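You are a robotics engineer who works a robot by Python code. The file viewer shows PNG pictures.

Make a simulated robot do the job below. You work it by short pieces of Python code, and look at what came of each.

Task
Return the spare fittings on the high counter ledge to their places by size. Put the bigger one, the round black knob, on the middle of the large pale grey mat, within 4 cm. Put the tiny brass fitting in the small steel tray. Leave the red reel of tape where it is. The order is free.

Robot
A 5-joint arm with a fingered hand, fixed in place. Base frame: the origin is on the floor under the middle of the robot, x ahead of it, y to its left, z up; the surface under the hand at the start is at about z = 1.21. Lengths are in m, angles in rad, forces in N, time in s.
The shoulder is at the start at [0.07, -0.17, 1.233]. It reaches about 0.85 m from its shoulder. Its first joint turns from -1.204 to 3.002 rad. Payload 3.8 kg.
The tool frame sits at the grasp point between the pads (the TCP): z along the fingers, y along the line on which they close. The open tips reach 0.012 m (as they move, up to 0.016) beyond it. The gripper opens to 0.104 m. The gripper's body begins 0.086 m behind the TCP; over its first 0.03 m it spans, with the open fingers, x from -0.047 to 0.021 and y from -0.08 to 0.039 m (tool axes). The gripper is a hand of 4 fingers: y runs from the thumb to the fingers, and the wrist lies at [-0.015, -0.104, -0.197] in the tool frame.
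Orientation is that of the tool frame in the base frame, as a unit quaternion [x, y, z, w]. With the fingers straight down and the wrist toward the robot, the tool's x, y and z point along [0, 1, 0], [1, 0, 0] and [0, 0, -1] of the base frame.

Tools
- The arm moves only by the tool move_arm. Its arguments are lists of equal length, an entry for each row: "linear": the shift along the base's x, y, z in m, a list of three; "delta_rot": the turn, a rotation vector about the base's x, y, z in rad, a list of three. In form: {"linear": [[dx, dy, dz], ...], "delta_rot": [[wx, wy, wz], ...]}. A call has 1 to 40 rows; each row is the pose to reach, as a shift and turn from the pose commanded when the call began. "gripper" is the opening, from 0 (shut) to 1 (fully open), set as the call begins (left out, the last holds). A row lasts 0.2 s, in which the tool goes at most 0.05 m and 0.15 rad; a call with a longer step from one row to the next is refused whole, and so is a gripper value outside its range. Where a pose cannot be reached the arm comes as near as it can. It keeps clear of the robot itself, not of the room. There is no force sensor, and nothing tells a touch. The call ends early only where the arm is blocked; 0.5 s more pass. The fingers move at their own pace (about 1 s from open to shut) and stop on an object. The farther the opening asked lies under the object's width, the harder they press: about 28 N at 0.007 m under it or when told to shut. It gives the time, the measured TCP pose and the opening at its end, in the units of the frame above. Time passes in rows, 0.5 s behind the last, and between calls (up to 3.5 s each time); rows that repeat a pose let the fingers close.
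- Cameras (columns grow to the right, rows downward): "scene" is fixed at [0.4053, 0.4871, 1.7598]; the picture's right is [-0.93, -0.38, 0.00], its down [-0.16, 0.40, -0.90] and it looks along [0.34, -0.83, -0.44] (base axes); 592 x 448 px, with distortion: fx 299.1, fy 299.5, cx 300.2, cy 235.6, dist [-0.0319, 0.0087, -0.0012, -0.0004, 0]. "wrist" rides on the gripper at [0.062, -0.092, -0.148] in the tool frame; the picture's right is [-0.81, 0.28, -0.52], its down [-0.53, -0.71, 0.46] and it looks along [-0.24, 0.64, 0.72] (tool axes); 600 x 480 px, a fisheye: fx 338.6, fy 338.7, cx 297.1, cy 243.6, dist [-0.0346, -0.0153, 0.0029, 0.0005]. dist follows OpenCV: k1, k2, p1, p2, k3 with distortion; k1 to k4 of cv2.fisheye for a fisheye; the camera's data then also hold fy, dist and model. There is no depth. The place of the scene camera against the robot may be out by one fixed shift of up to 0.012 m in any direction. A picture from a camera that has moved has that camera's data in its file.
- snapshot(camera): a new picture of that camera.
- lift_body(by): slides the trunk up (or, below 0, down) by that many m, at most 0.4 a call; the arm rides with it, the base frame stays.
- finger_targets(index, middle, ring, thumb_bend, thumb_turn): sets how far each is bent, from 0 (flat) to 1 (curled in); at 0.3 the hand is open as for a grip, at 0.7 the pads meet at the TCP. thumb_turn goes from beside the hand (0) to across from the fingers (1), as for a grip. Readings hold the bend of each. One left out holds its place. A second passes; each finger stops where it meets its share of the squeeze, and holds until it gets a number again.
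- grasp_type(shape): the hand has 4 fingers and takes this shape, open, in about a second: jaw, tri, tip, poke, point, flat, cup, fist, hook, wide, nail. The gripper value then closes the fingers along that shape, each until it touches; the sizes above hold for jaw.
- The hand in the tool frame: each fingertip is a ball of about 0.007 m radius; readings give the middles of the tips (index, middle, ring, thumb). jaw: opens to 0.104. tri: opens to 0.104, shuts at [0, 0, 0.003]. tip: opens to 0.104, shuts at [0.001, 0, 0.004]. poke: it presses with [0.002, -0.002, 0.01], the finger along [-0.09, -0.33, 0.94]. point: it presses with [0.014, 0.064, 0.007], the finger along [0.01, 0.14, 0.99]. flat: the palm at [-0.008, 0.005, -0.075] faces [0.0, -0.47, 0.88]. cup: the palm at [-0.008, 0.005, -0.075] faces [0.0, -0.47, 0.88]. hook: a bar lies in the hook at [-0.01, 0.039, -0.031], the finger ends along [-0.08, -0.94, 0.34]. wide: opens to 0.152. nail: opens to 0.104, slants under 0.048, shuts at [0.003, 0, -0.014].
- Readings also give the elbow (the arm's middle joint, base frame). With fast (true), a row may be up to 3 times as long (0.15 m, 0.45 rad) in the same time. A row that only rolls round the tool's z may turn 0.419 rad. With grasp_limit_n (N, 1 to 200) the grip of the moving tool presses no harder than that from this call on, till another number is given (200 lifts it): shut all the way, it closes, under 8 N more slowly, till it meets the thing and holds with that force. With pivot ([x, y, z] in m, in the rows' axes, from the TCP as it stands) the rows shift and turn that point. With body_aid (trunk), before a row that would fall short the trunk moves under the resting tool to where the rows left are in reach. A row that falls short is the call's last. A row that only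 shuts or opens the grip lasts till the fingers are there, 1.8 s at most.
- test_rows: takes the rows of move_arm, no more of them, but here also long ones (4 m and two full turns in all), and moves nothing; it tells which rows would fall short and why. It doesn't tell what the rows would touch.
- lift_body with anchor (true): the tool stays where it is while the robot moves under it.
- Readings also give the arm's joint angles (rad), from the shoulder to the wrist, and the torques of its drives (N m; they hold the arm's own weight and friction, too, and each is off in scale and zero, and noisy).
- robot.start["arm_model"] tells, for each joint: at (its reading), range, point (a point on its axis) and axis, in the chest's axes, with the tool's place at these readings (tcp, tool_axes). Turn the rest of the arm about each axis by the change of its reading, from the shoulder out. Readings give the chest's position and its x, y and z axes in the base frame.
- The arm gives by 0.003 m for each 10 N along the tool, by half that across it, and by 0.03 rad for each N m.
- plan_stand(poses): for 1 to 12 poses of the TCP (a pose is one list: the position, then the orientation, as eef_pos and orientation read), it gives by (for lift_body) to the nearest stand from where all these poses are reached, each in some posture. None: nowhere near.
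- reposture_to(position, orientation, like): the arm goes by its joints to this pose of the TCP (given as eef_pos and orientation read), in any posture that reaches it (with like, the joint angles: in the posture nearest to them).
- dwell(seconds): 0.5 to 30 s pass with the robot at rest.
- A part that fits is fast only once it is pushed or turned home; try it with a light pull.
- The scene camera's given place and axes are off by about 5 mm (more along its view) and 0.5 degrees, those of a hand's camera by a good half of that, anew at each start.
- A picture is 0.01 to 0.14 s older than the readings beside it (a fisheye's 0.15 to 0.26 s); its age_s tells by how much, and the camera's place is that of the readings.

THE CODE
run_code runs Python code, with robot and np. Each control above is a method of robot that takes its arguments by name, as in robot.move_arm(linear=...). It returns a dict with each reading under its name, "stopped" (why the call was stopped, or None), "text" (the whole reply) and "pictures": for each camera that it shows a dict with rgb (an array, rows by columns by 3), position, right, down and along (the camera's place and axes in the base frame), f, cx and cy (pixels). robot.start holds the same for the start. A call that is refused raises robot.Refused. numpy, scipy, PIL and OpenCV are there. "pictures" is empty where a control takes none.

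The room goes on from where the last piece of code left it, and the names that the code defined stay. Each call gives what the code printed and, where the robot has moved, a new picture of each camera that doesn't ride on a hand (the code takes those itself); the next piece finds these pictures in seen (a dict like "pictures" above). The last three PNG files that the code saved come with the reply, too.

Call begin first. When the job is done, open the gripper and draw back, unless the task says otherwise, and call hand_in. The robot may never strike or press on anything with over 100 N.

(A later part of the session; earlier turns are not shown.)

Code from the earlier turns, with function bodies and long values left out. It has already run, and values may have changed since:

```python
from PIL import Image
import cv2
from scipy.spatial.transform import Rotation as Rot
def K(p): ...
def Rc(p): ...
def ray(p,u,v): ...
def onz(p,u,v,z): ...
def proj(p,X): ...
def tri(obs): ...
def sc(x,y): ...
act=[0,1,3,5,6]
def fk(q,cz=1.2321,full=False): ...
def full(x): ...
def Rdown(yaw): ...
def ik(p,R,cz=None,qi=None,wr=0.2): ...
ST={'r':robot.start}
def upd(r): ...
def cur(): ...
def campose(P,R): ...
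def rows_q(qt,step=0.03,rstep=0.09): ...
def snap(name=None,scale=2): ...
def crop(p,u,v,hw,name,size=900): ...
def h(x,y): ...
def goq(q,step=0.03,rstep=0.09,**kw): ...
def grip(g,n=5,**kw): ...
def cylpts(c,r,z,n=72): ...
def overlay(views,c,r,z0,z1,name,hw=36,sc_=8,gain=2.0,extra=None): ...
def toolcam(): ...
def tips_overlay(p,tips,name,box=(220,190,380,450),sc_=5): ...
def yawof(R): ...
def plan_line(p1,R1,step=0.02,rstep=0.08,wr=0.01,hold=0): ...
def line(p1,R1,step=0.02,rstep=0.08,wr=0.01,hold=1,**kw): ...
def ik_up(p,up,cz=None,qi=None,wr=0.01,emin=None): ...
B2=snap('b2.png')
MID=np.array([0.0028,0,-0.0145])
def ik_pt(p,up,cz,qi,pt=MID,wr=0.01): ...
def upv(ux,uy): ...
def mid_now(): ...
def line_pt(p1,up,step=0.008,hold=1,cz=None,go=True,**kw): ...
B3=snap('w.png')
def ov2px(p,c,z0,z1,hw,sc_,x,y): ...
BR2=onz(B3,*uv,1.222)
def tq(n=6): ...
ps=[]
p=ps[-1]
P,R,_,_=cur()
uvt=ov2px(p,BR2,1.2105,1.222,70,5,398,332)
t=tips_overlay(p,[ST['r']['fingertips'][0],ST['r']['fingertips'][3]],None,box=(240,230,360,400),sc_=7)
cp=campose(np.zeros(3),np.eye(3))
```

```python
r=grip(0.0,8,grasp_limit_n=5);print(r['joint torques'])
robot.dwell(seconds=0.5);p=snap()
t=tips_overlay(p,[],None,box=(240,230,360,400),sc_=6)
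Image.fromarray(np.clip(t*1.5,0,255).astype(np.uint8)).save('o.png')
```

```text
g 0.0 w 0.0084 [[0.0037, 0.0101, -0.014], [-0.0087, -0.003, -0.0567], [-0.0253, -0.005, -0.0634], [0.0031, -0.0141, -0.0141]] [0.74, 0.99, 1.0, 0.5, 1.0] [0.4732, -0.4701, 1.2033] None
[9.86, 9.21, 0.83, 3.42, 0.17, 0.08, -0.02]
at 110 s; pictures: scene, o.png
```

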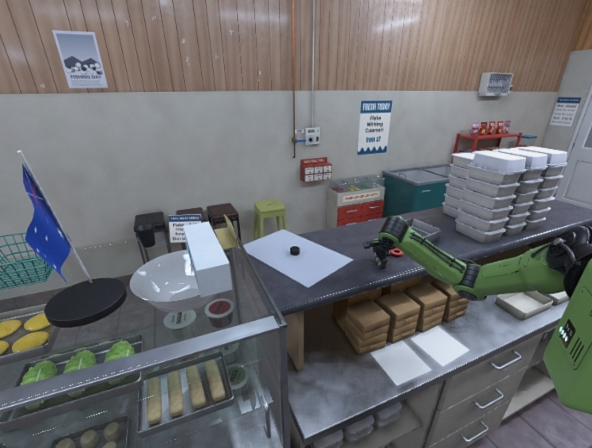

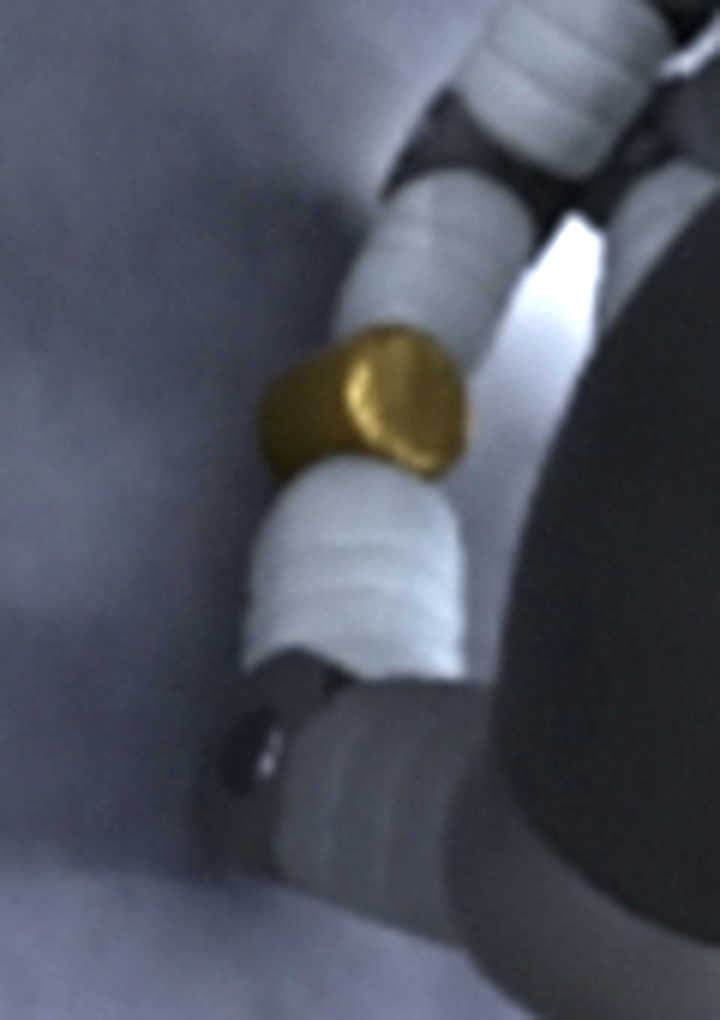

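```python
UPb=cur()[1].T@[0,0,1];m=mid_now()[0];MB=m.copy()
r=line_pt(m+[0,0,0.02],upv(-0.14,0),step=0.004)
print(r['fingertips'])
robot.dwell(seconds=1.0);p=snap()
t=tips_overlay(p,[],None,box=(240,230,360,400),sc_=6)
Image.fromarray(np.clip(t*1.3,0,255).astype(np.uint8)).save('o.png')
TC=np.array([.368,-.738])
for c_ in (1.486,1.46,1.44,1.42):
  for z in (1.225,1.30):
    q,P,R,e=ik_pt(np.array([TC[0],TC[1],z]),UPb,c_,[1,1.05,0,1.1,0,-1.6,.4]);print(c_,z,q,R.T@[0,0,1],yawof(R).round(1),fk(q,c_,True)[2][2:4].ravel())
    q,P,R,e=ik_pt(np.array([TC[0],TC[1],z]),upv(0,0),c_,[1,1.05,0,1.1,0,-1.6,.4]);print(c_,z,q,R.T@[0,0,1],yawof(R).round(1),fk(q,c_,True)[2][2:4].ravel())
```

```text
plan 6 [ 0.3932  0.7302  0.      1.905   0.     -1.9968  0.8423] 0.0 [-0.1725  0.1027 -0.9796] -61.8
t 111.8 pos [0.474, -0.4727, 1.2227] w 0.0049 q [0.393, 0.73, 0.0, 1.899, 0.0, -1.993, 0.843] cz 1.4805 stop None
  mid,index,thumb [ 0.478  -0.469   1.2364] [ 0.4823 -0.474   1.2372] [ 0.4731 -0.4583  1.2371] up [-0.1744  0.1005 -0.9795] tq [9.81, 10.45, 0.82, 3.42, 0.21, 0.23, 0.03]
[[0.0042, 0.0065, -0.0149], [-0.0087, -0.003, -0.0567], [-0.0253, -0.005, -0.0634], [0.0032, -0.0116, -0.0165]]
1.486 1.225 [ 0.6959  1.013   0.      0.8305  0.     -1.7167  1.1887] [-0.1585  0.0561 -0.9858] -114.2 [ 0.2066 -0.4574  1.3672  0.4242 -0.6382  1.4021]
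1.486 1.225 [ 0.7786  1.0033  0.      0.7379  0.     -1.7578  1.5015] [-0. -0. -1.] -132.8 [ 0.2179 -0.4557  1.3771  0.4247 -0.6493  1.4077]
1.486 1.3 [ 0.7718  1.0782  0.      0.9527  0.     -1.8331  1.0453] [-0.1585  0.0561 -0.9858] -110.3 [ 0.2019 -0.4685  1.3918  0.4172 -0.6345  1.4771]
1.486 1.3 [ 0.8375  1.0688  0.      0.885   0.     -1.8811  1.3468] [-0. -0. -1.] -127.6 [ 0.2099 -0.467   1.3988  0.4165 -0.6444  1.4827]
1.46 1.225 [ 0.7198  1.0361  0.      0.8744  0.     -1.7649  1.1486] [-0.1585  0.0561 -0.9858] -113.5 [ 0.205  -0.4615  1.3496  0.4229 -0.6375  1.4021]
1.46 1.225 [ 0.7965  1.0262  0.      0.7908  0.     -1.8092  1.4594] [-0. -0. -1.] -131.8 [ 0.2152 -0.4598  1.3584  0.4231 -0.6482  1.4077]
1.46 1.3 [ 0.8052  1.0991  0.      0.9904  0.     -1.8577  0.9759] [-0.1585  0.0561 -0.9858] -107.7 [ 0.2005 -0.4718  1.3746  0.4125 -0.6323  1.4771]
1.46 1.3 [ 0.8657  1.0904  0.      0.9299  0.     -1.9064  1.2699] [-0. -0. -1.] -124.4 [ 0.2074 -0.4705  1.381   0.4111 -0.6418  1.4827]
1.44 1.225 [ 0.7396  1.0536  0.      0.9072  0.     -1.7963  1.1108] [-0.1585  0.0561 -0.9858] -112.4 [ 0.2037 -0.4645  1.3361  0.4211 -0.6365  1.4021]
1.44 1.225 [ 0.8118  1.0438  0.      0.8304  0.     -1.8424  1.4186] [ 0. -0. -1.] -130.4 [ 0.213  -0.4628  1.3441  0.421  -0.6469  1.4077]
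1.44 1.3 [ 0.8348  1.1139  0.      1.0168  0.     -1.8714  0.9154] [-0.1585  0.0561 -0.9858] -105.2 [ 0.1996 -0.4741  1.3616  0.4079 -0.6304  1.4771]
1.44 1.3 [ 0.8916  1.106   0.      0.9612  0.     -1.9201  1.2027] [-0. -0. -1.] -121.4 [ 0.2057 -0.4729  1.3676  0.4061 -0.6396  1.4827]
1.42 1.225 [ 0.7613  1.0707  0.      0.9389  0.     -1.8227  1.067 ] [-0.1585  0.0561 -0.9858] -111.0 [ 0.2025 -0.4673  1.3228  0.4186 -0.6352  1.4021]
1.42 1.225 [ 0.829   1.0611  0.      0.8685  0.     -1.8703  1.3706] [-0. -0. -1.] -128.6 [ 0.2108 -0.4657  1.3301  0.4181 -0.6453  1.4077]
1.42 1.3 [ 0.8685  1.1273  0.      1.0405  0.     -1.8808  0.8484] [-0.1585  0.0561 -0.9858] -102.4 [ 0.199  -0.476   1.3487  0.4026 -0.6286  1.4771]
1.42 1.3 [ 0.9221  1.1202  0.      0.989   0.     -1.9289  1.1283] [-0. -0. -1.] -118.1 [ 0.2044 -0.475   1.3545  0.4002 -0.6375  1.4827]
at 113 s; pictures: scene, o.png
```

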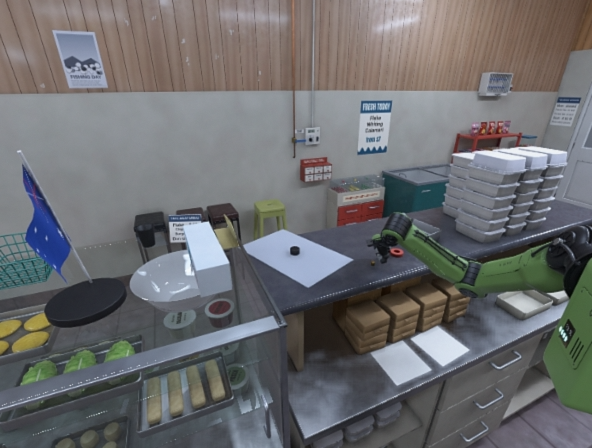

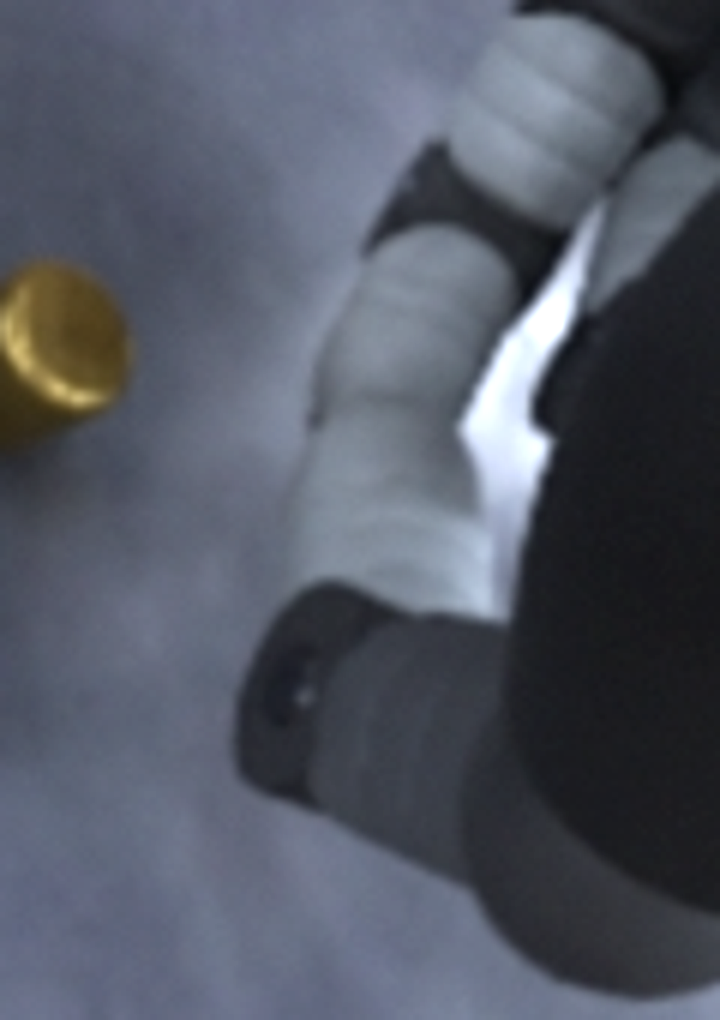

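```python
C1=snap()
m=mid_now()[0]
line_pt(m+[0.01,0,0.04],upv(-0.05,0),step=0.01,gripper=0.5)
robot.dwell(seconds=0.5);C2=snap('w.png')
def brass_blob(p):
    im=p['rgb'].astype(int);m=((im[...,0]-im[...,2])>18)&((im[...,1]-im[...,2])>8)&(im[...,0]>im[...,1])&(im[...,0]<im[...,1]*1.5)
    m[:200]=0;m[:,380:]=0;m[440:]=0
    n,l,st,ce=cv2.connectedComponentsWithStats(m.astype(np.uint8));i=1+np.argmax(st[1:,4]);return ce[i],st[i]
for p in (C1,C2,B2,B3):
    c,st=brass_blob(p);print(c,st,onz(p,*c,1.2165))
X=onz(C2,*brass_blob(C2)[0],1.2165)
overlay([C1,C2],X,0.0068,1.2105,1.2225,'o.png',hw=25,sc_=12,gain=1.5)
```

```text
plan 5 [ 0.4384  0.7585  0.      1.9554  0.     -1.9969  0.8898] 0.0 [-0.0838  0.1799 -0.9801] -63.2
t 114.1 pos [0.4864, -0.4735, 1.2622] w 0.0512 q [0.438, 0.759, 0.0, 1.957, 0.0, -1.997, 0.89] cz 1.4805 stop None
  mid,index,thumb [ 0.4888 -0.4694  1.2762] [ 0.501  -0.5002  1.2786] [ 0.4708 -0.4413  1.2679] up [-0.0831  0.1809 -0.98  ] tq [10.63, 9.99, 0.9, 3.23, 0.11, 0.16, -0.05]
[245.837  288.2671] [230 274  32  28 644] [ 0.4967 -0.4538  1.2165]
[221.2835 337.1688] [209 325  25  24 462] [ 0.4961 -0.4534  1.2165]
[230.5742 354.1092] [220 344  23  21 357] [ 0.4776 -0.4699  1.2165]
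[276.7657 310.3837] [262 297  30  27 589] [ 0.4785 -0.4702  1.2165]
at 115 s; pictures: scene, w.png, o.png
```

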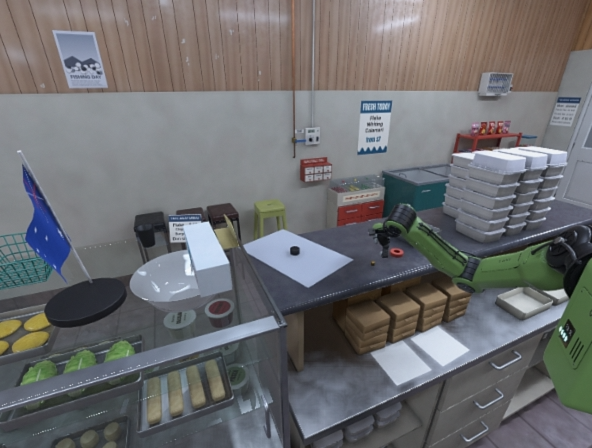

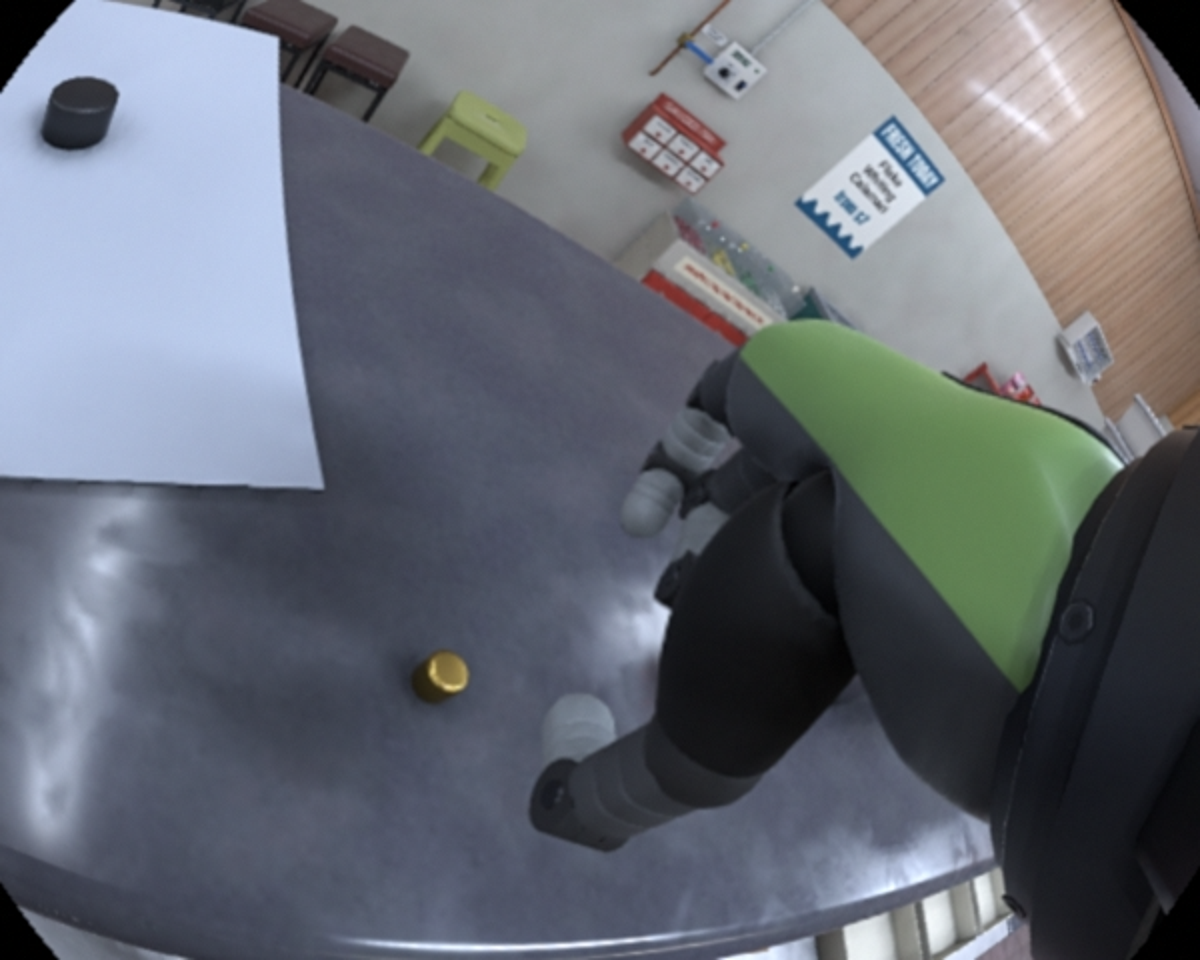

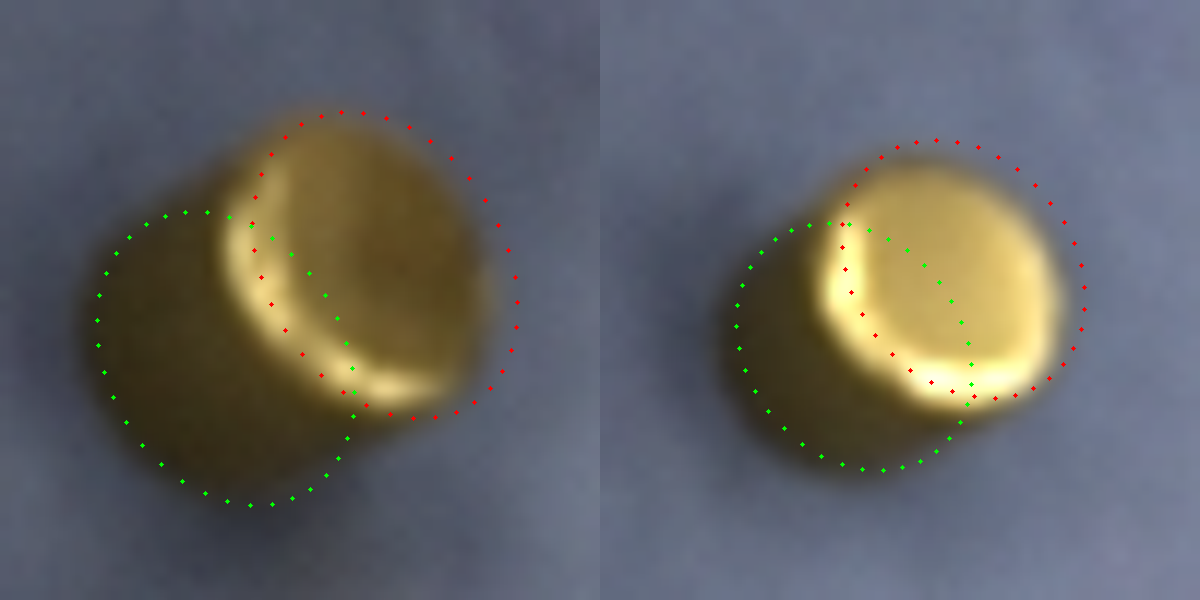

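```python
uv=ov2px(C2,X,1.2105,1.2225,25,12,340,285);BR3=onz(C2,*uv,1.222);print(BR3, onz(C1,*ov2px(C1,X,1.2105,1.2225,25,12,358,262),1.222))
r=robot.grasp_type(shape='tri');ST['r']=r
grip(0.25,6,grasp_limit_n=15)
MID[:]=[-0.0003,0.0005,0.0035]
for ux in (-0.1,-0.05,0):
    q,P,R,e=ik_pt(np.array([BR3[0],BR3[1],1.218]),upv(ux,0),1.486,cur()[2],pt=MID);print(ux,q,R.T@[0,0,1],yawof(R).round(1),fk(q,1.486,True)[2][2])
r=upd(robot.lift_body(by=0.004));print(r['trunk travel left (down, up)'])
line_pt([BR3[0],BR3[1],1.238],upv(-0.02,0),step=0.008,cz=1.486)
robot.dwell(seconds=0.5);C3=snap('w.png')
overlay([C3],BR3,0.0068,1.2105,1.222,'o.png',hw=60,sc_=6,gain=1.3)
```

```text
[ 0.4962 -0.4519  1.222 ] [ 0.4968 -0.4525  1.222 ]
g 0.25 w 0.0268 [[0.008, 0.0197, 0.004], [-0.009, 0.0199, 0.0041], [-0.0243, -0.0067, -0.055], [-0.0001, -0.0209, 0.0028]] [0.6, 0.61, 0.95, 0.6, 1.0] [0.486, -0.4738, 1.262] None
-0.1 [ 0.4639  0.6538  0.      1.8304  0.     -1.997   0.8589] [-0.1104  0.0318 -0.9934] -63.4 [ 0.2158 -0.3759  1.2584]
-0.05 [ 0.4501  0.6601  0.      1.846   0.     -1.997   0.9453] [-0.0614  0.046  -0.9971] -67.0 [ 0.2121 -0.3776  1.2575]
0 [ 0.4358  0.6661  0.      1.8617  0.     -1.997   1.0343] [-0.0095  0.0568 -0.9983] -70.7 [ 0.2082 -0.3792  1.2567]
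t 118.9 pos [0.4866, -0.4719, 1.2641] w 0.0268 q [0.438, 0.757, 0.0, 1.955, 0.0, -1.995, 0.89] cz 1.4857 stop None
[-0.937, 0.003]
plan 5 [ 0.4459  0.6836  0.      1.9114  0.     -1.9967  0.9364] 0.0 [-0.0395  0.0999 -0.9942] -65.2
t 120.5 pos [0.4957, -0.452, 1.2448] w 0.0268 q [0.452, 0.688, 0.0, 1.918, 0.0, -2.007, 0.932] cz 1.4856 stop None
  mid,index,thumb [ 0.4957 -0.453   1.2414] [ 0.5112 -0.4669  1.2425] [ 0.4869 -0.4335  1.2399] up [-0.0411  0.1034 -0.9938] tq [11.52, 9.66, 0.54, 3.36, 0.18, 0.25, -0.02]
at 121 s; pictures: scene, w.png, o.png
```

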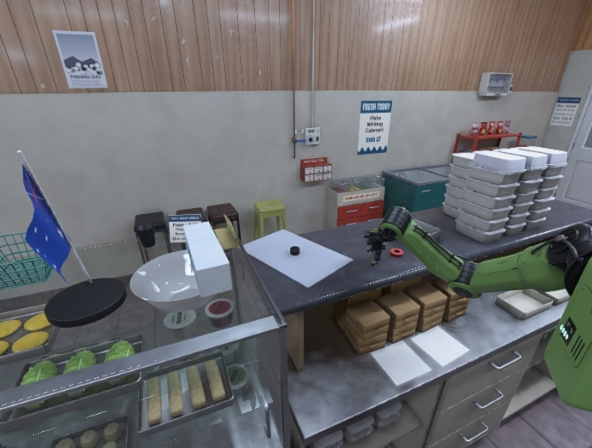

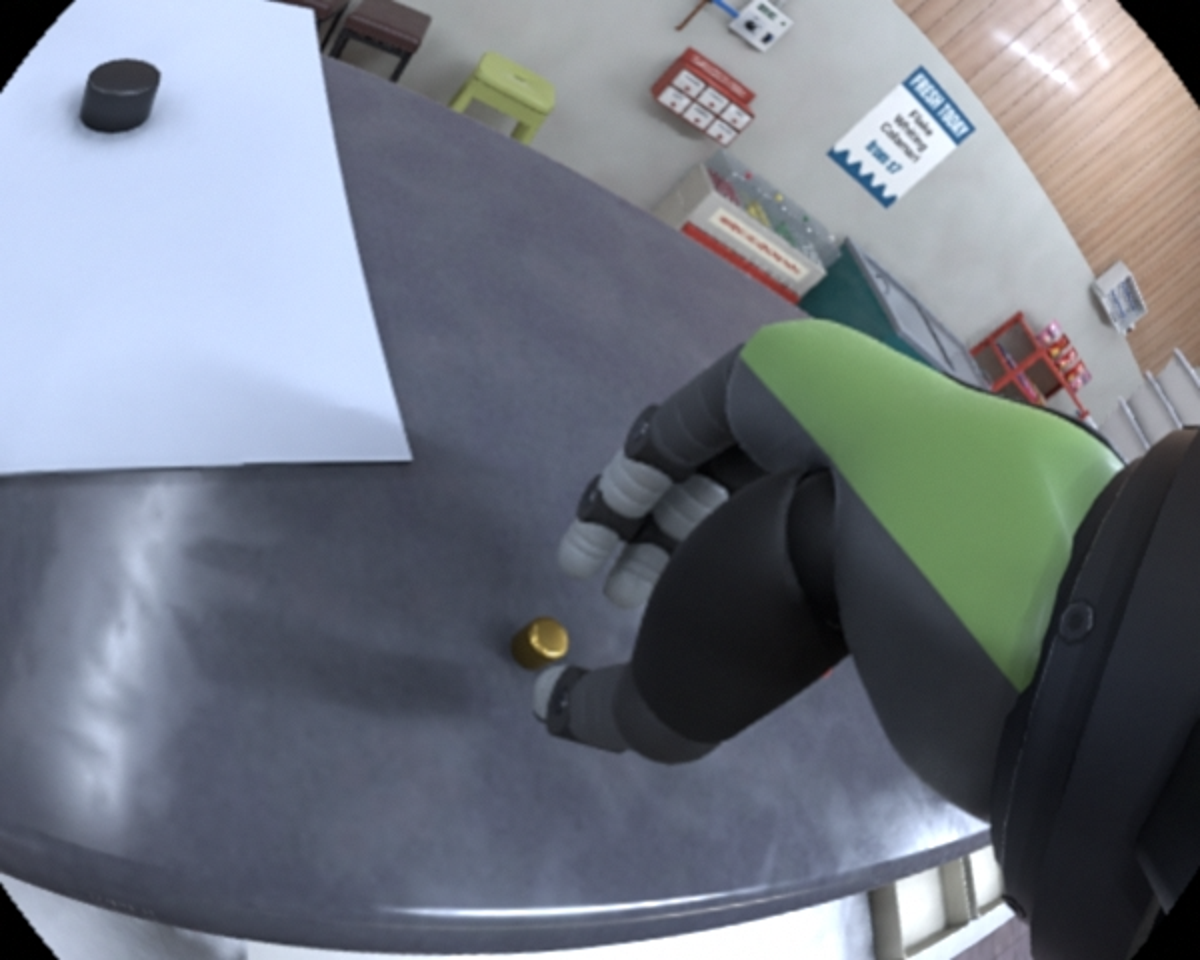

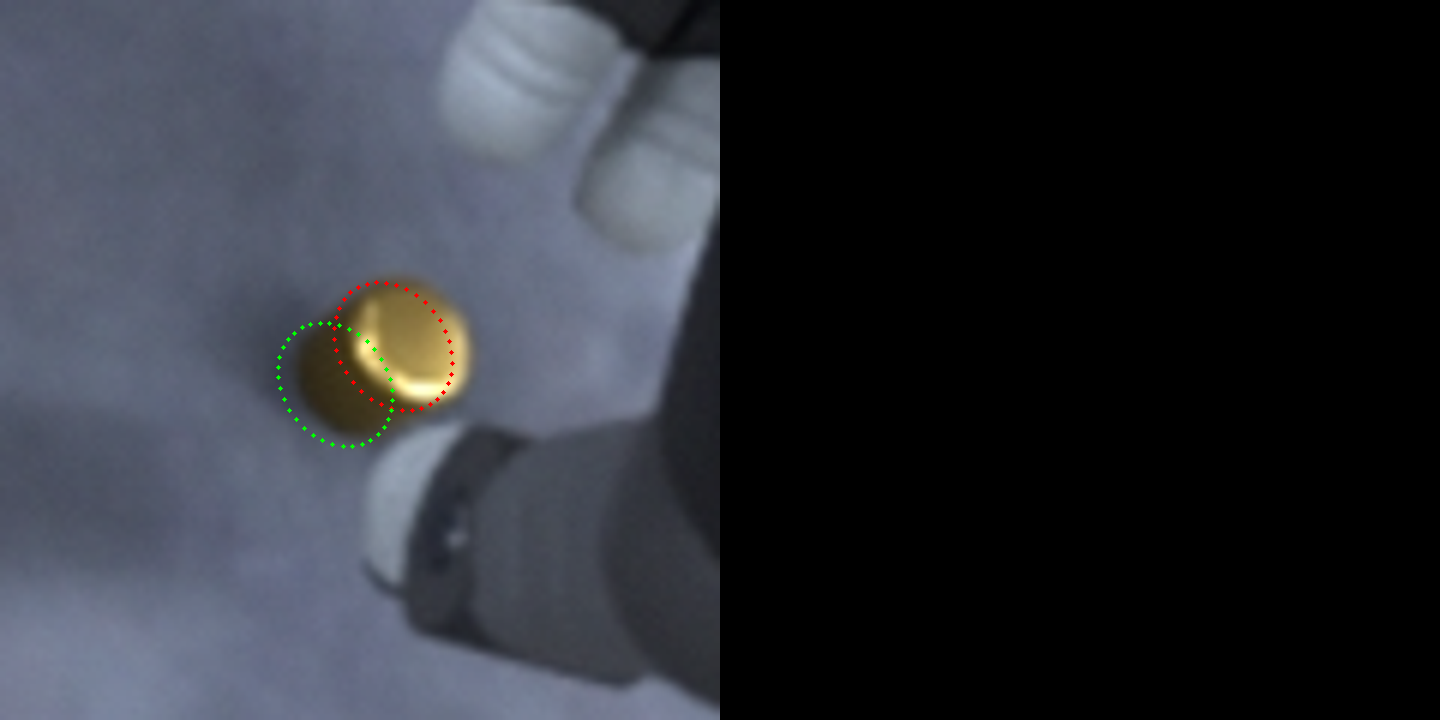

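```python
uv=ov2px(C3,BR3,1.2105,1.222,60,6,412,339)
print(onz(C3,*uv,1.222),onz(C3,*uv,1.224))
BR4=(onz(C3,*uv,1.223)+BR3)/2
line_pt([BR4[0],BR4[1],1.2235],upv(-0.02,0),step=0.004,cz=1.486)
robot.dwell(seconds=0.5);C4=snap()
overlay([C4],BR4,0.0066,1.2105,1.222,'o.png',hw=60,sc_=7,gain=1.5)
```

```text
[ 0.4955 -0.4543  1.222 ] [ 0.4957 -0.4527  1.224 ]
plan 5 [ 0.4421  0.6707  0.      1.8703  0.     -1.997   0.9824] 0.0 [-0.0333  0.0664 -0.9972] -68.2
t 122.4 pos [0.4958, -0.4514, 1.2268] w 0.0268 q [0.449, 0.67, 0.0, 1.866, 0.0, -2.005, 0.983] cz 1.4856 stop None
  mid,index,thumb [ 0.4957 -0.4522  1.2233] [ 0.5104 -0.4671  1.2237] [ 0.4881 -0.4322  1.2227] up [-0.0338  0.0608 -0.9976] tq [11.22, 8.56, 1.03, 3.55, 0.15, 0.15, 0.03]
at 123 s; pictures: scene, o.png
```

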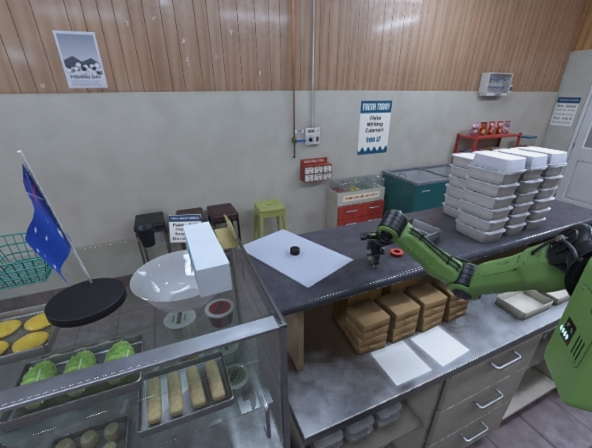

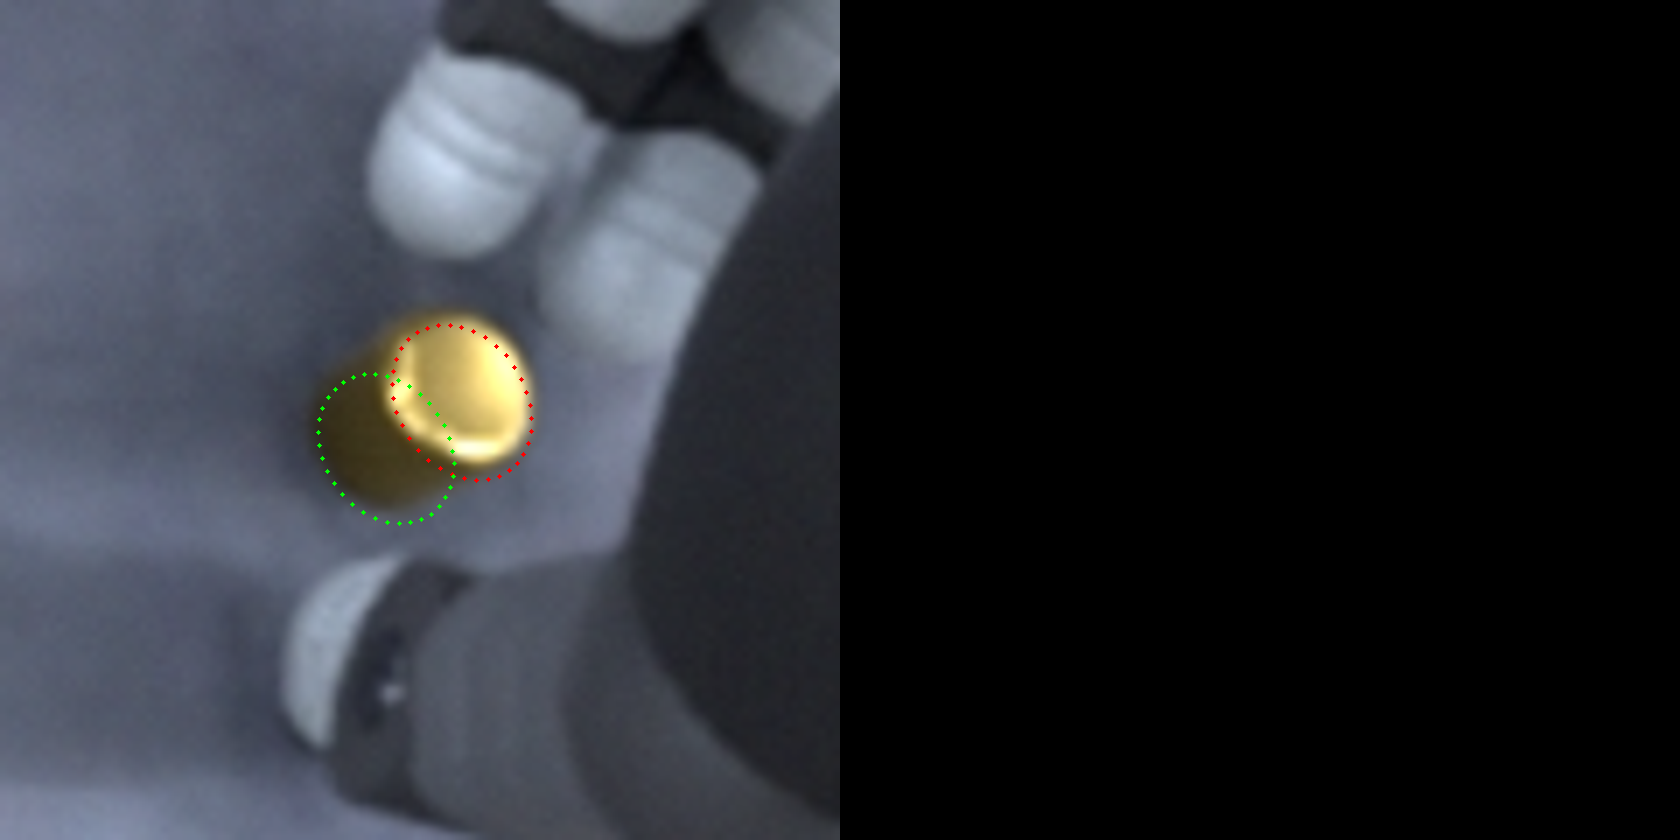

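```python
def nudge(d,**kw):
    r=robot.move_arm(linear=[list(d)]*2,delta_rot=[[0,0,0]]*2,**kw);ST['r']=r
    t=tq(4);T=r['fingertips'];print('mid',mid_now()[0],'cz',r['chest position'][2],'tq',t,T[0],T[1],T[3],r['stopped']);return t
t0=nudge([0.0012,-0.001,-0.002]);ps=[snap()]
for d in (0.0015,0.001,0.001):
    t=nudge([0,0,-d]);ps.append(snap())
    if t[3]<t0[3]-0.1: break
while len(ps)<4: ps.append(ps[-1])
Image.fromarray(np.vstack([np.hstack([np.array(Image.fromarray(p['rgb']).crop((240,240,360,400)).resize((480,640),Image.BICUBIC)) for p in ps[i:i+2]]) for i in (0,2)])).save('o.png')
```

```text
mid [ 0.4967 -0.4547  1.2205] cz 1.4856 tq [11.2375  8.945   3.78    0.22   -0.0375] [0.008, 0.0197, 0.004] [-0.009, 0.0199, 0.0041] [-0.0001, -0.0209, 0.0028] None
mid [ 0.4972 -0.4534  1.2196] cz 1.4856 tq [10.315  8.3    3.14   0.16  -0.04 ] [0.008, 0.0197, 0.004] [-0.009, 0.0199, 0.0041] [-0.0001, -0.0209, 0.0028] None
mid [ 0.4971 -0.4529  1.2193] cz 1.484 tq [ 9.6425  7.5275  2.6225  0.2025 -0.0325] [0.008, 0.0197, 0.004] [-0.009, 0.0199, 0.0041] [-0.0001, -0.0209, 0.0028] None
mid [ 0.4973 -0.4529  1.2194] cz 1.484 tq [9.0975 6.605  2.4275 0.135  0.01  ] [0.008, 0.0197, 0.004] [-0.009, 0.0199, 0.0041] [-0.0001, -0.0209, 0.0028] None
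at 133 s; pictures: scene, o.png
```

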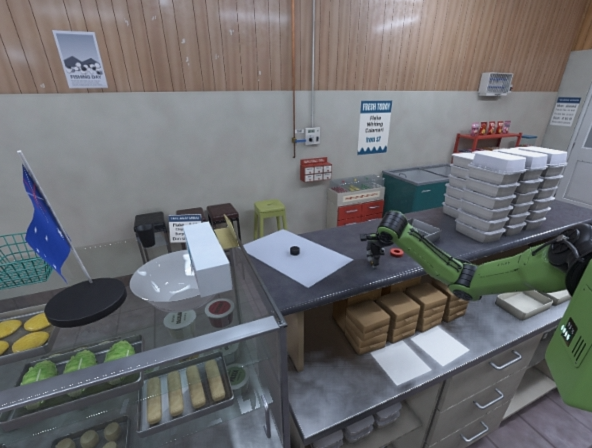

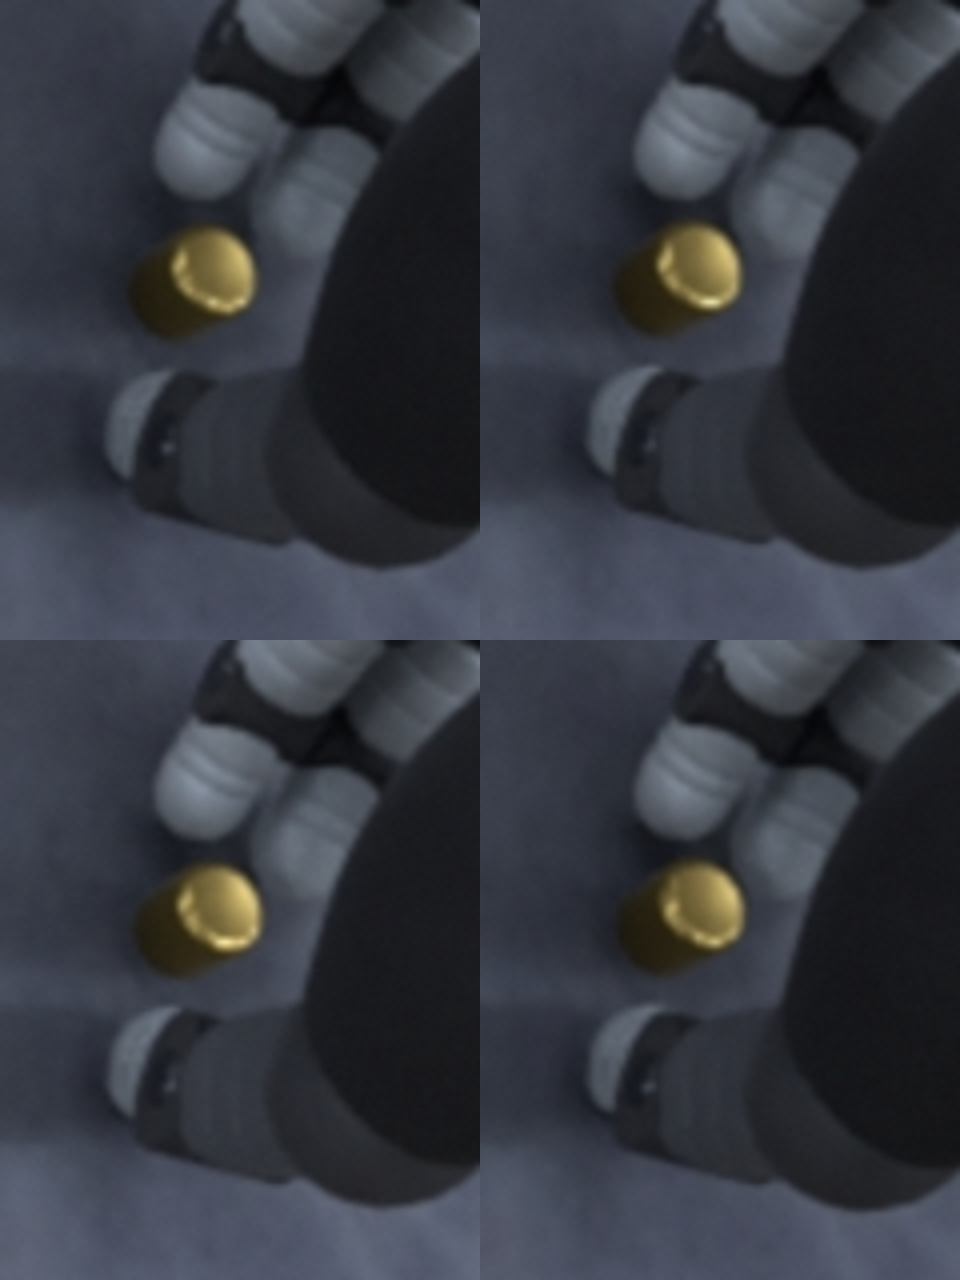

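```python
nudge([0,0,0.001])
r=grip(0.0,10,grasp_limit_n=3);print(tq(2))
p=snap();r=robot.dwell(seconds=2);print(r['width'],r['fingertips']);p2=snap()
Image.fromarray(np.clip(1.3*np.hstack([tips_overlay(x,[],None,box=(240,240,360,400),sc_=6) for x in (p,p2)]),0,255).astype(np.uint8)).save('o.png')
```

```text
mid [ 0.4963 -0.4521  1.2211] cz 1.4847 tq [ 9.37    7.0775  2.6     0.03   -0.0325] [0.008, 0.0197, 0.004] [-0.009, 0.0199, 0.0041] [-0.0001, -0.0209, 0.0028] None
g 0.0 w 0.0055 [[0.0094, 0.0099, 0.005], [-0.0097, 0.0087, 0.0031], [-0.0248, -0.0072, -0.0602], [0.0006, -0.0113, 0.0028]] [0.67, 0.68, 0.98, 0.68, 1.0] [0.4973, -0.452, 1.223] None
[ 9.68   8.415  2.41  -0.025 -0.065]
0.0055 [[0.0094, 0.0099, 0.005], [-0.0097, 0.0087, 0.0031], [-0.0248, -0.0072, -0.0602], [0.0006, -0.0113, 0.0028]]
at 142 s; pictures: scene, o.png
```

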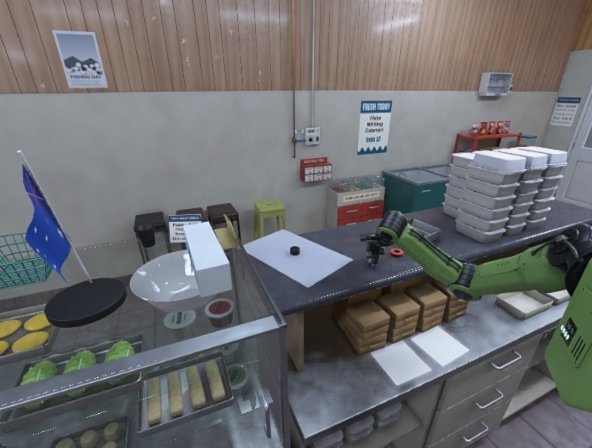

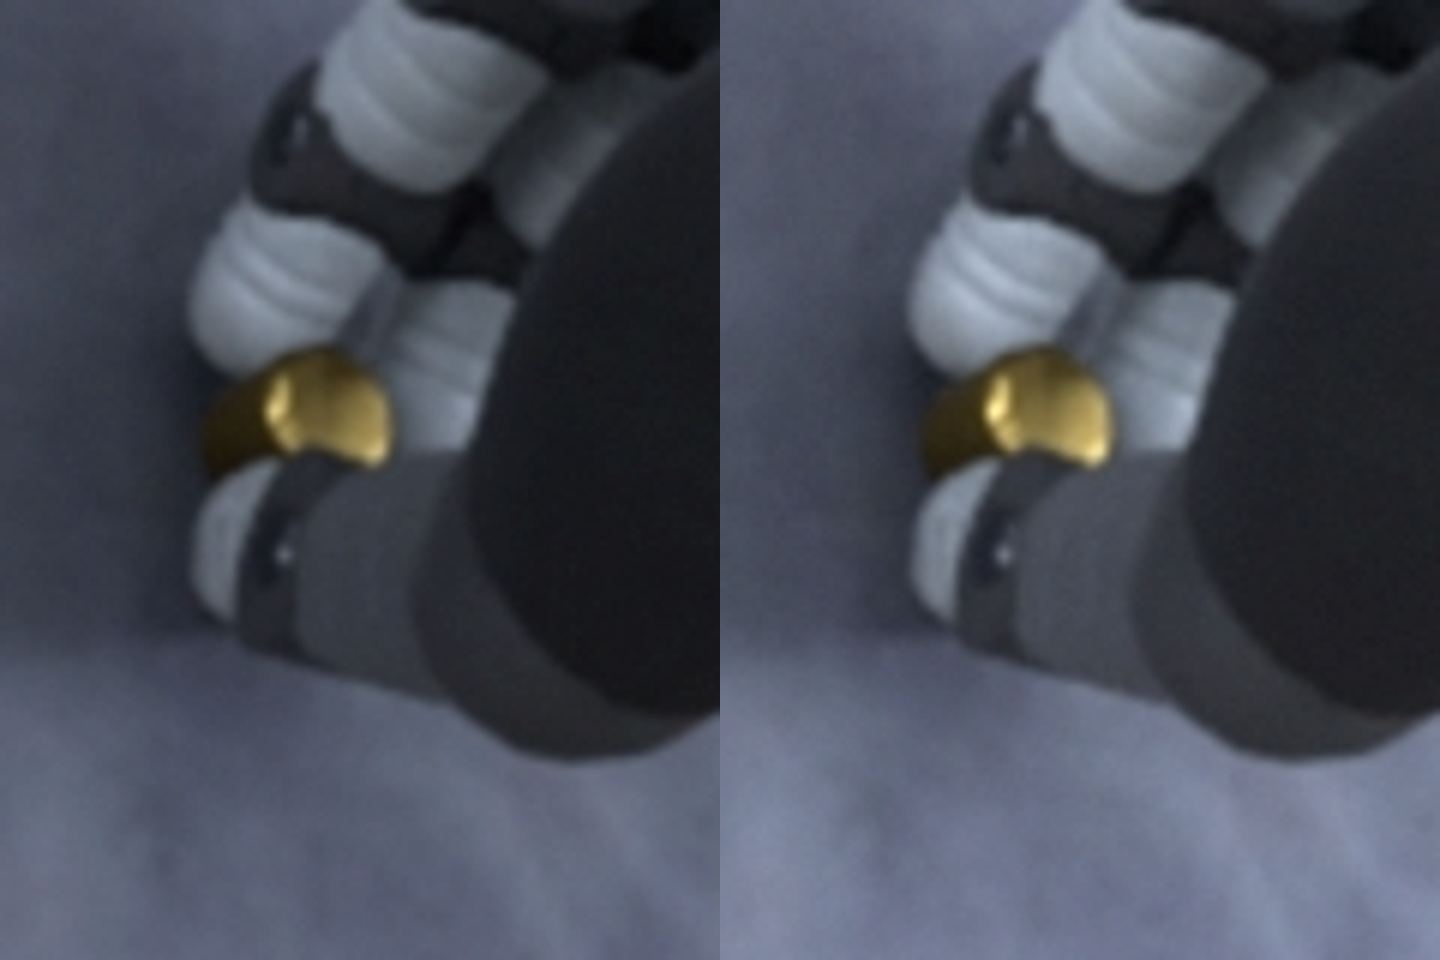

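```python
UPb=cur()[1].T@[0,0,1];m=mid_now()[0];MB=m.copy();print(UPb,m)
r=line_pt(m+[0,0,0.008],upv(-0.02,0),step=0.002,cz=1.486);print(r['fingertips'])
p=snap();r=robot.dwell(seconds=4);print(r['width'],r['fingertips']);p2=snap()
Image.fromarray(np.clip(1.3*np.hstack([tips_overlay(x,[],None,box=(240,240,360,400),sc_=6) for x in (p,p2)]),0,255).astype(np.uint8)).save('o.png')
```

```text
[-0.0315  0.0591 -0.9978] [ 0.4972 -0.4528  1.2195]
plan 5 [ 0.4487  0.6723  0.      1.8742  0.     -1.9968  0.9682] 0.0 [-0.0344  0.0718 -0.9968] -67.5
t 142.9 pos [0.4959, -0.4543, 1.2291] w 0.005 q [0.442, 0.675, 0.0, 1.88, 0.0, -1.993, 0.974] cz 1.4849 stop None
  mid,index,thumb [ 0.4958 -0.4552  1.2257] [ 0.5084 -0.4603  1.2246] [ 0.4917 -0.4435  1.2254] up [-0.0336  0.0769 -0.9965] tq [11.37, 8.68, 0.53, 3.9, 0.17, 0.16, -0.1]
[[0.0094, 0.0099, 0.005], [-0.0097, 0.0087, 0.0031], [-0.0248, -0.0072, -0.0602], [0.0003, -0.0118, 0.0028]]
0.005 [[0.0094, 0.0099, 0.005], [-0.0077, 0.0095, 0.004], [-0.0252, -0.0055, -0.0614], [0.0011, -0.0116, 0.0028]]
at 147 s; pictures: scene, o.png
```

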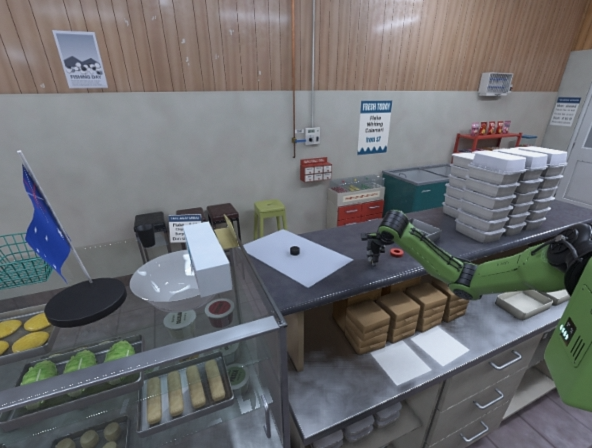

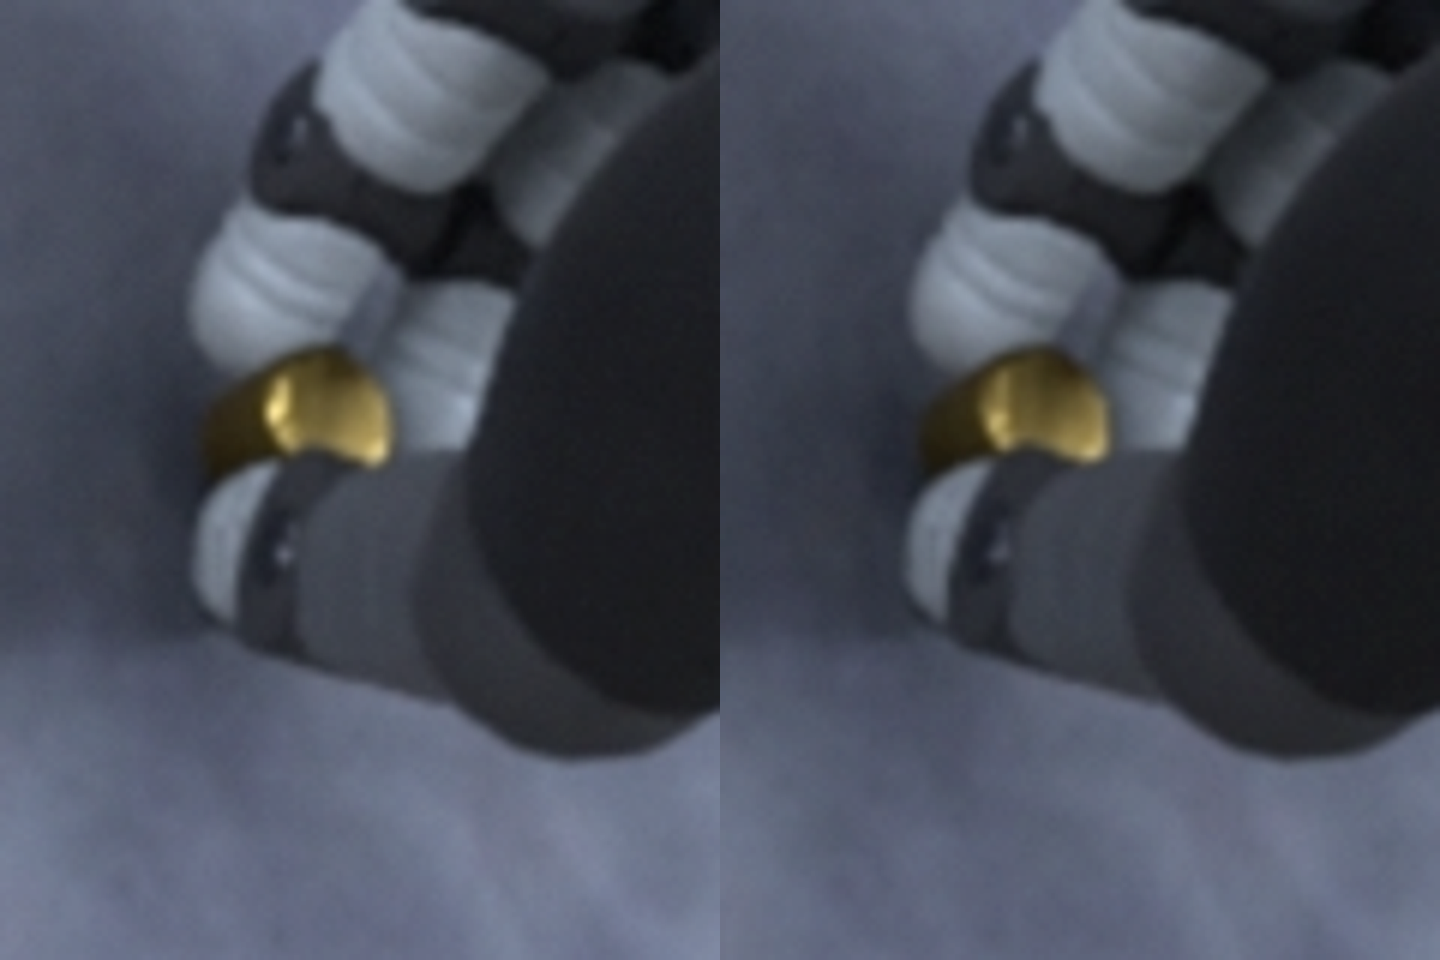

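```python
from scipy.interpolate import PchipInterpolator
P,R,q,c=cur();m=mid_now()[0]
wps=np.array([m,[0.505,-0.49,1.245],[0.505,-0.56,1.268],[0.475,-0.635,1.286],[0.42,-0.70,1.288],[0.369,-0.737,1.286]])
d=np.r_[0,np.cumsum(np.linalg.norm(np.diff(wps,axis=0),axis=1))];f=PchipInterpolator(d,wps)
n=28;ss=np.linspace(0,1,n+1)[1:];ss=0.3*ss+0.7*(1-np.cos(np.pi*ss))/2
lin=[];rot=[];Rp=R
for a in ss:
    q,Pi,Ri,e=ik_pt(f(a*d[-1]),upv(-0.04,0.06),1.485,q,pt=MID)
    lin.append((Pi-P).tolist());rot.append(Rot.from_matrix(Ri@R.T).as_rotvec().tolist())
    print(Pi,q,round(yawof(Ri),1),(Ri.T@[0,0,1])[:2],round(Rot.from_matrix(Ri@Rp.T).magnitude(),3));Rp=Ri
t=robot.test_rows(linear=lin,delta_rot=rot)['text'];print(t)
if t.startswith('every'):
    r=upd(robot.move_arm(linear=lin,delta_rot=rot));print(r['fingertips'],mid_now()[0])
    D1=snap('w.png')
```

```text
[ 0.4973 -0.458   1.2315] [ 0.458   0.68    0.      1.8557  0.     -1.997   0.9642] -68.1 [-0.0425  0.0717] 0.014
[ 0.4992 -0.4629  1.2345] [ 0.4732  0.6848  0.      1.8364  0.     -1.997   0.9635] -68.8 [-0.0424  0.0707] 0.013
[ 0.5014 -0.4692  1.2383] [ 0.4925  0.6908  0.      1.8112  0.     -1.997   0.9633] -69.7 [-0.042   0.0686] 0.017
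[ 0.5036 -0.4768  1.2425] [ 0.5146  0.6982  0.      1.781   0.     -1.997   0.9644] -71.0 [-0.0414  0.0656] 0.022
[ 0.5051 -0.4858  1.2469] [ 0.5367  0.7081  0.      1.7485  0.     -1.997   0.9683] -72.5 [-0.0408  0.063 ] 0.026
[ 0.5052 -0.4962  1.2513] [ 0.5566  0.7214  0.      1.7155  0.     -1.997   0.9759] -74.2 [-0.0405  0.062 ] 0.031
[ 0.5053 -0.5081  1.2558] [ 0.579   0.7359  0.      1.6762  0.     -1.9946  0.9841] -76.2 [-0.04  0.06] 0.035
[ 0.5053 -0.5214  1.2603] [ 0.6012  0.7518  0.      1.6336  0.     -1.9858  0.9883] -78.0 [-0.04  0.06] 0.031
[ 0.5053 -0.5357  1.2647] [ 0.6248  0.7682  0.      1.5865  0.     -1.9722  0.9894] -79.7 [-0.04  0.06] 0.029
[ 0.5053 -0.5507  1.2691] [ 0.6494  0.7844  0.      1.5361  0.     -1.9537  0.9865] -81.1 [-0.04  0.06] 0.025
[ 0.505  -0.5659  1.2733] [ 0.6743  0.8006  0.      1.4847  0.     -1.9322  0.9805] -82.4 [-0.04  0.06] 0.022
[ 0.5016 -0.5815  1.278 ] [ 0.6962  0.8203  0.      1.4374  0.     -1.9181  0.982 ] -84.3 [-0.04  0.06] 0.032
[ 0.4954 -0.5974  1.2826] [ 0.7144  0.8431  0.      1.3938  0.     -1.9102  0.991 ] -86.6 [-0.04  0.06] 0.042
[ 0.4874 -0.6131  1.2864] [ 0.7293  0.8668  0.      1.3521  0.     -1.9044  1.0044] -89.3 [-0.04  0.06] 0.046
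[ 0.4789 -0.6282  1.2889] [ 0.7411  0.8893  0.      1.3108  0.     -1.8966  1.0192] -91.9 [-0.04  0.06] 0.046
[ 0.4707 -0.6424  1.2898] [ 0.7503  0.9096  0.      1.2693  0.     -1.8851  1.0337] -94.3 [-0.04  0.06] 0.042
[ 0.4611 -0.656   1.2904] [ 0.7573  0.9301  0.      1.2301  0.     -1.8765  1.0517] -96.9 [-0.04  0.06] 0.046
[ 0.4507 -0.6688  1.2909] [ 0.7627  0.9506  0.      1.193   0.     -1.8706  1.072 ] -99.7 [-0.04  0.06] 0.048
[ 0.44   -0.6806  1.2912] [ 0.7671  0.9702  0.      1.158   0.     -1.8663  1.093 ] -102.4 [-0.04  0.06] 0.048
[ 0.4294 -0.6912  1.2914] [ 0.7708  0.9884  0.      1.1254  0.     -1.8628  1.1132] -105.0 [-0.04  0.06] 0.045
[ 0.4194 -0.7006  1.2914] [ 0.7739  1.0048  0.      1.0954  0.     -1.8596  1.1318] -107.4 [-0.04  0.06] 0.042
[ 0.4099 -0.7088  1.2913] [ 0.7762  1.0196  0.      1.0682  0.     -1.8574  1.1498] -109.6 [-0.04  0.06] 0.039
[ 0.4009 -0.7159  1.2911] [ 0.7778  1.033   0.      1.0435  0.     -1.8563  1.1677] -111.8 [-0.04  0.06] 0.037
[ 0.3925 -0.7219  1.2907] [ 0.7789  1.0448  0.      1.0215  0.     -1.856   1.1846] -113.7 [-0.04  0.06] 0.034
[ 0.3851 -0.727   1.2903] [ 0.7798  1.055   0.      1.0023  0.     -1.8562  1.1999] -115.5 [-0.04  0.06] 0.031
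[ 0.3788 -0.7311  1.29  ] [ 0.7804  1.0635  0.      0.986   0.     -1.8566  1.2131] -117.0 [-0.04  0.06] 0.026
[ 0.3736 -0.7343  1.2897] [ 0.7808  1.0702  0.      0.973   0.     -1.8571  1.224 ] -118.2 [-0.04  0.06] 0.021
[ 0.3697 -0.7366  1.2894] [ 0.7812  1.0752  0.      0.9631  0.     -1.8575  1.2322] -119.2 [-0.04  0.06] 0.016
every row is in reach
fingertips at the last pose, as now bent (base frame): [[0.374, -0.749, 1.286], [0.359, -0.74, 1.287], [0.356, -0.716, 1.351], [0.377, -0.726, 1.286]]
t 153.6 pos [0.3724, -0.7355, 1.2911] w 0.006 q [0.785, 1.073, 0.0, 0.969, 0.0, -1.864, 1.223] cz 1.4849 stop None
[[0.0094, 0.0099, 0.005], [-0.0077, 0.0095, 0.004], [-0.0252, -0.0055, -0.0614], [0.0001, -0.0119, 0.0024]] [ 0.3717 -0.7359  1.2876]
at 154 s; pictures: scene, w.png
```

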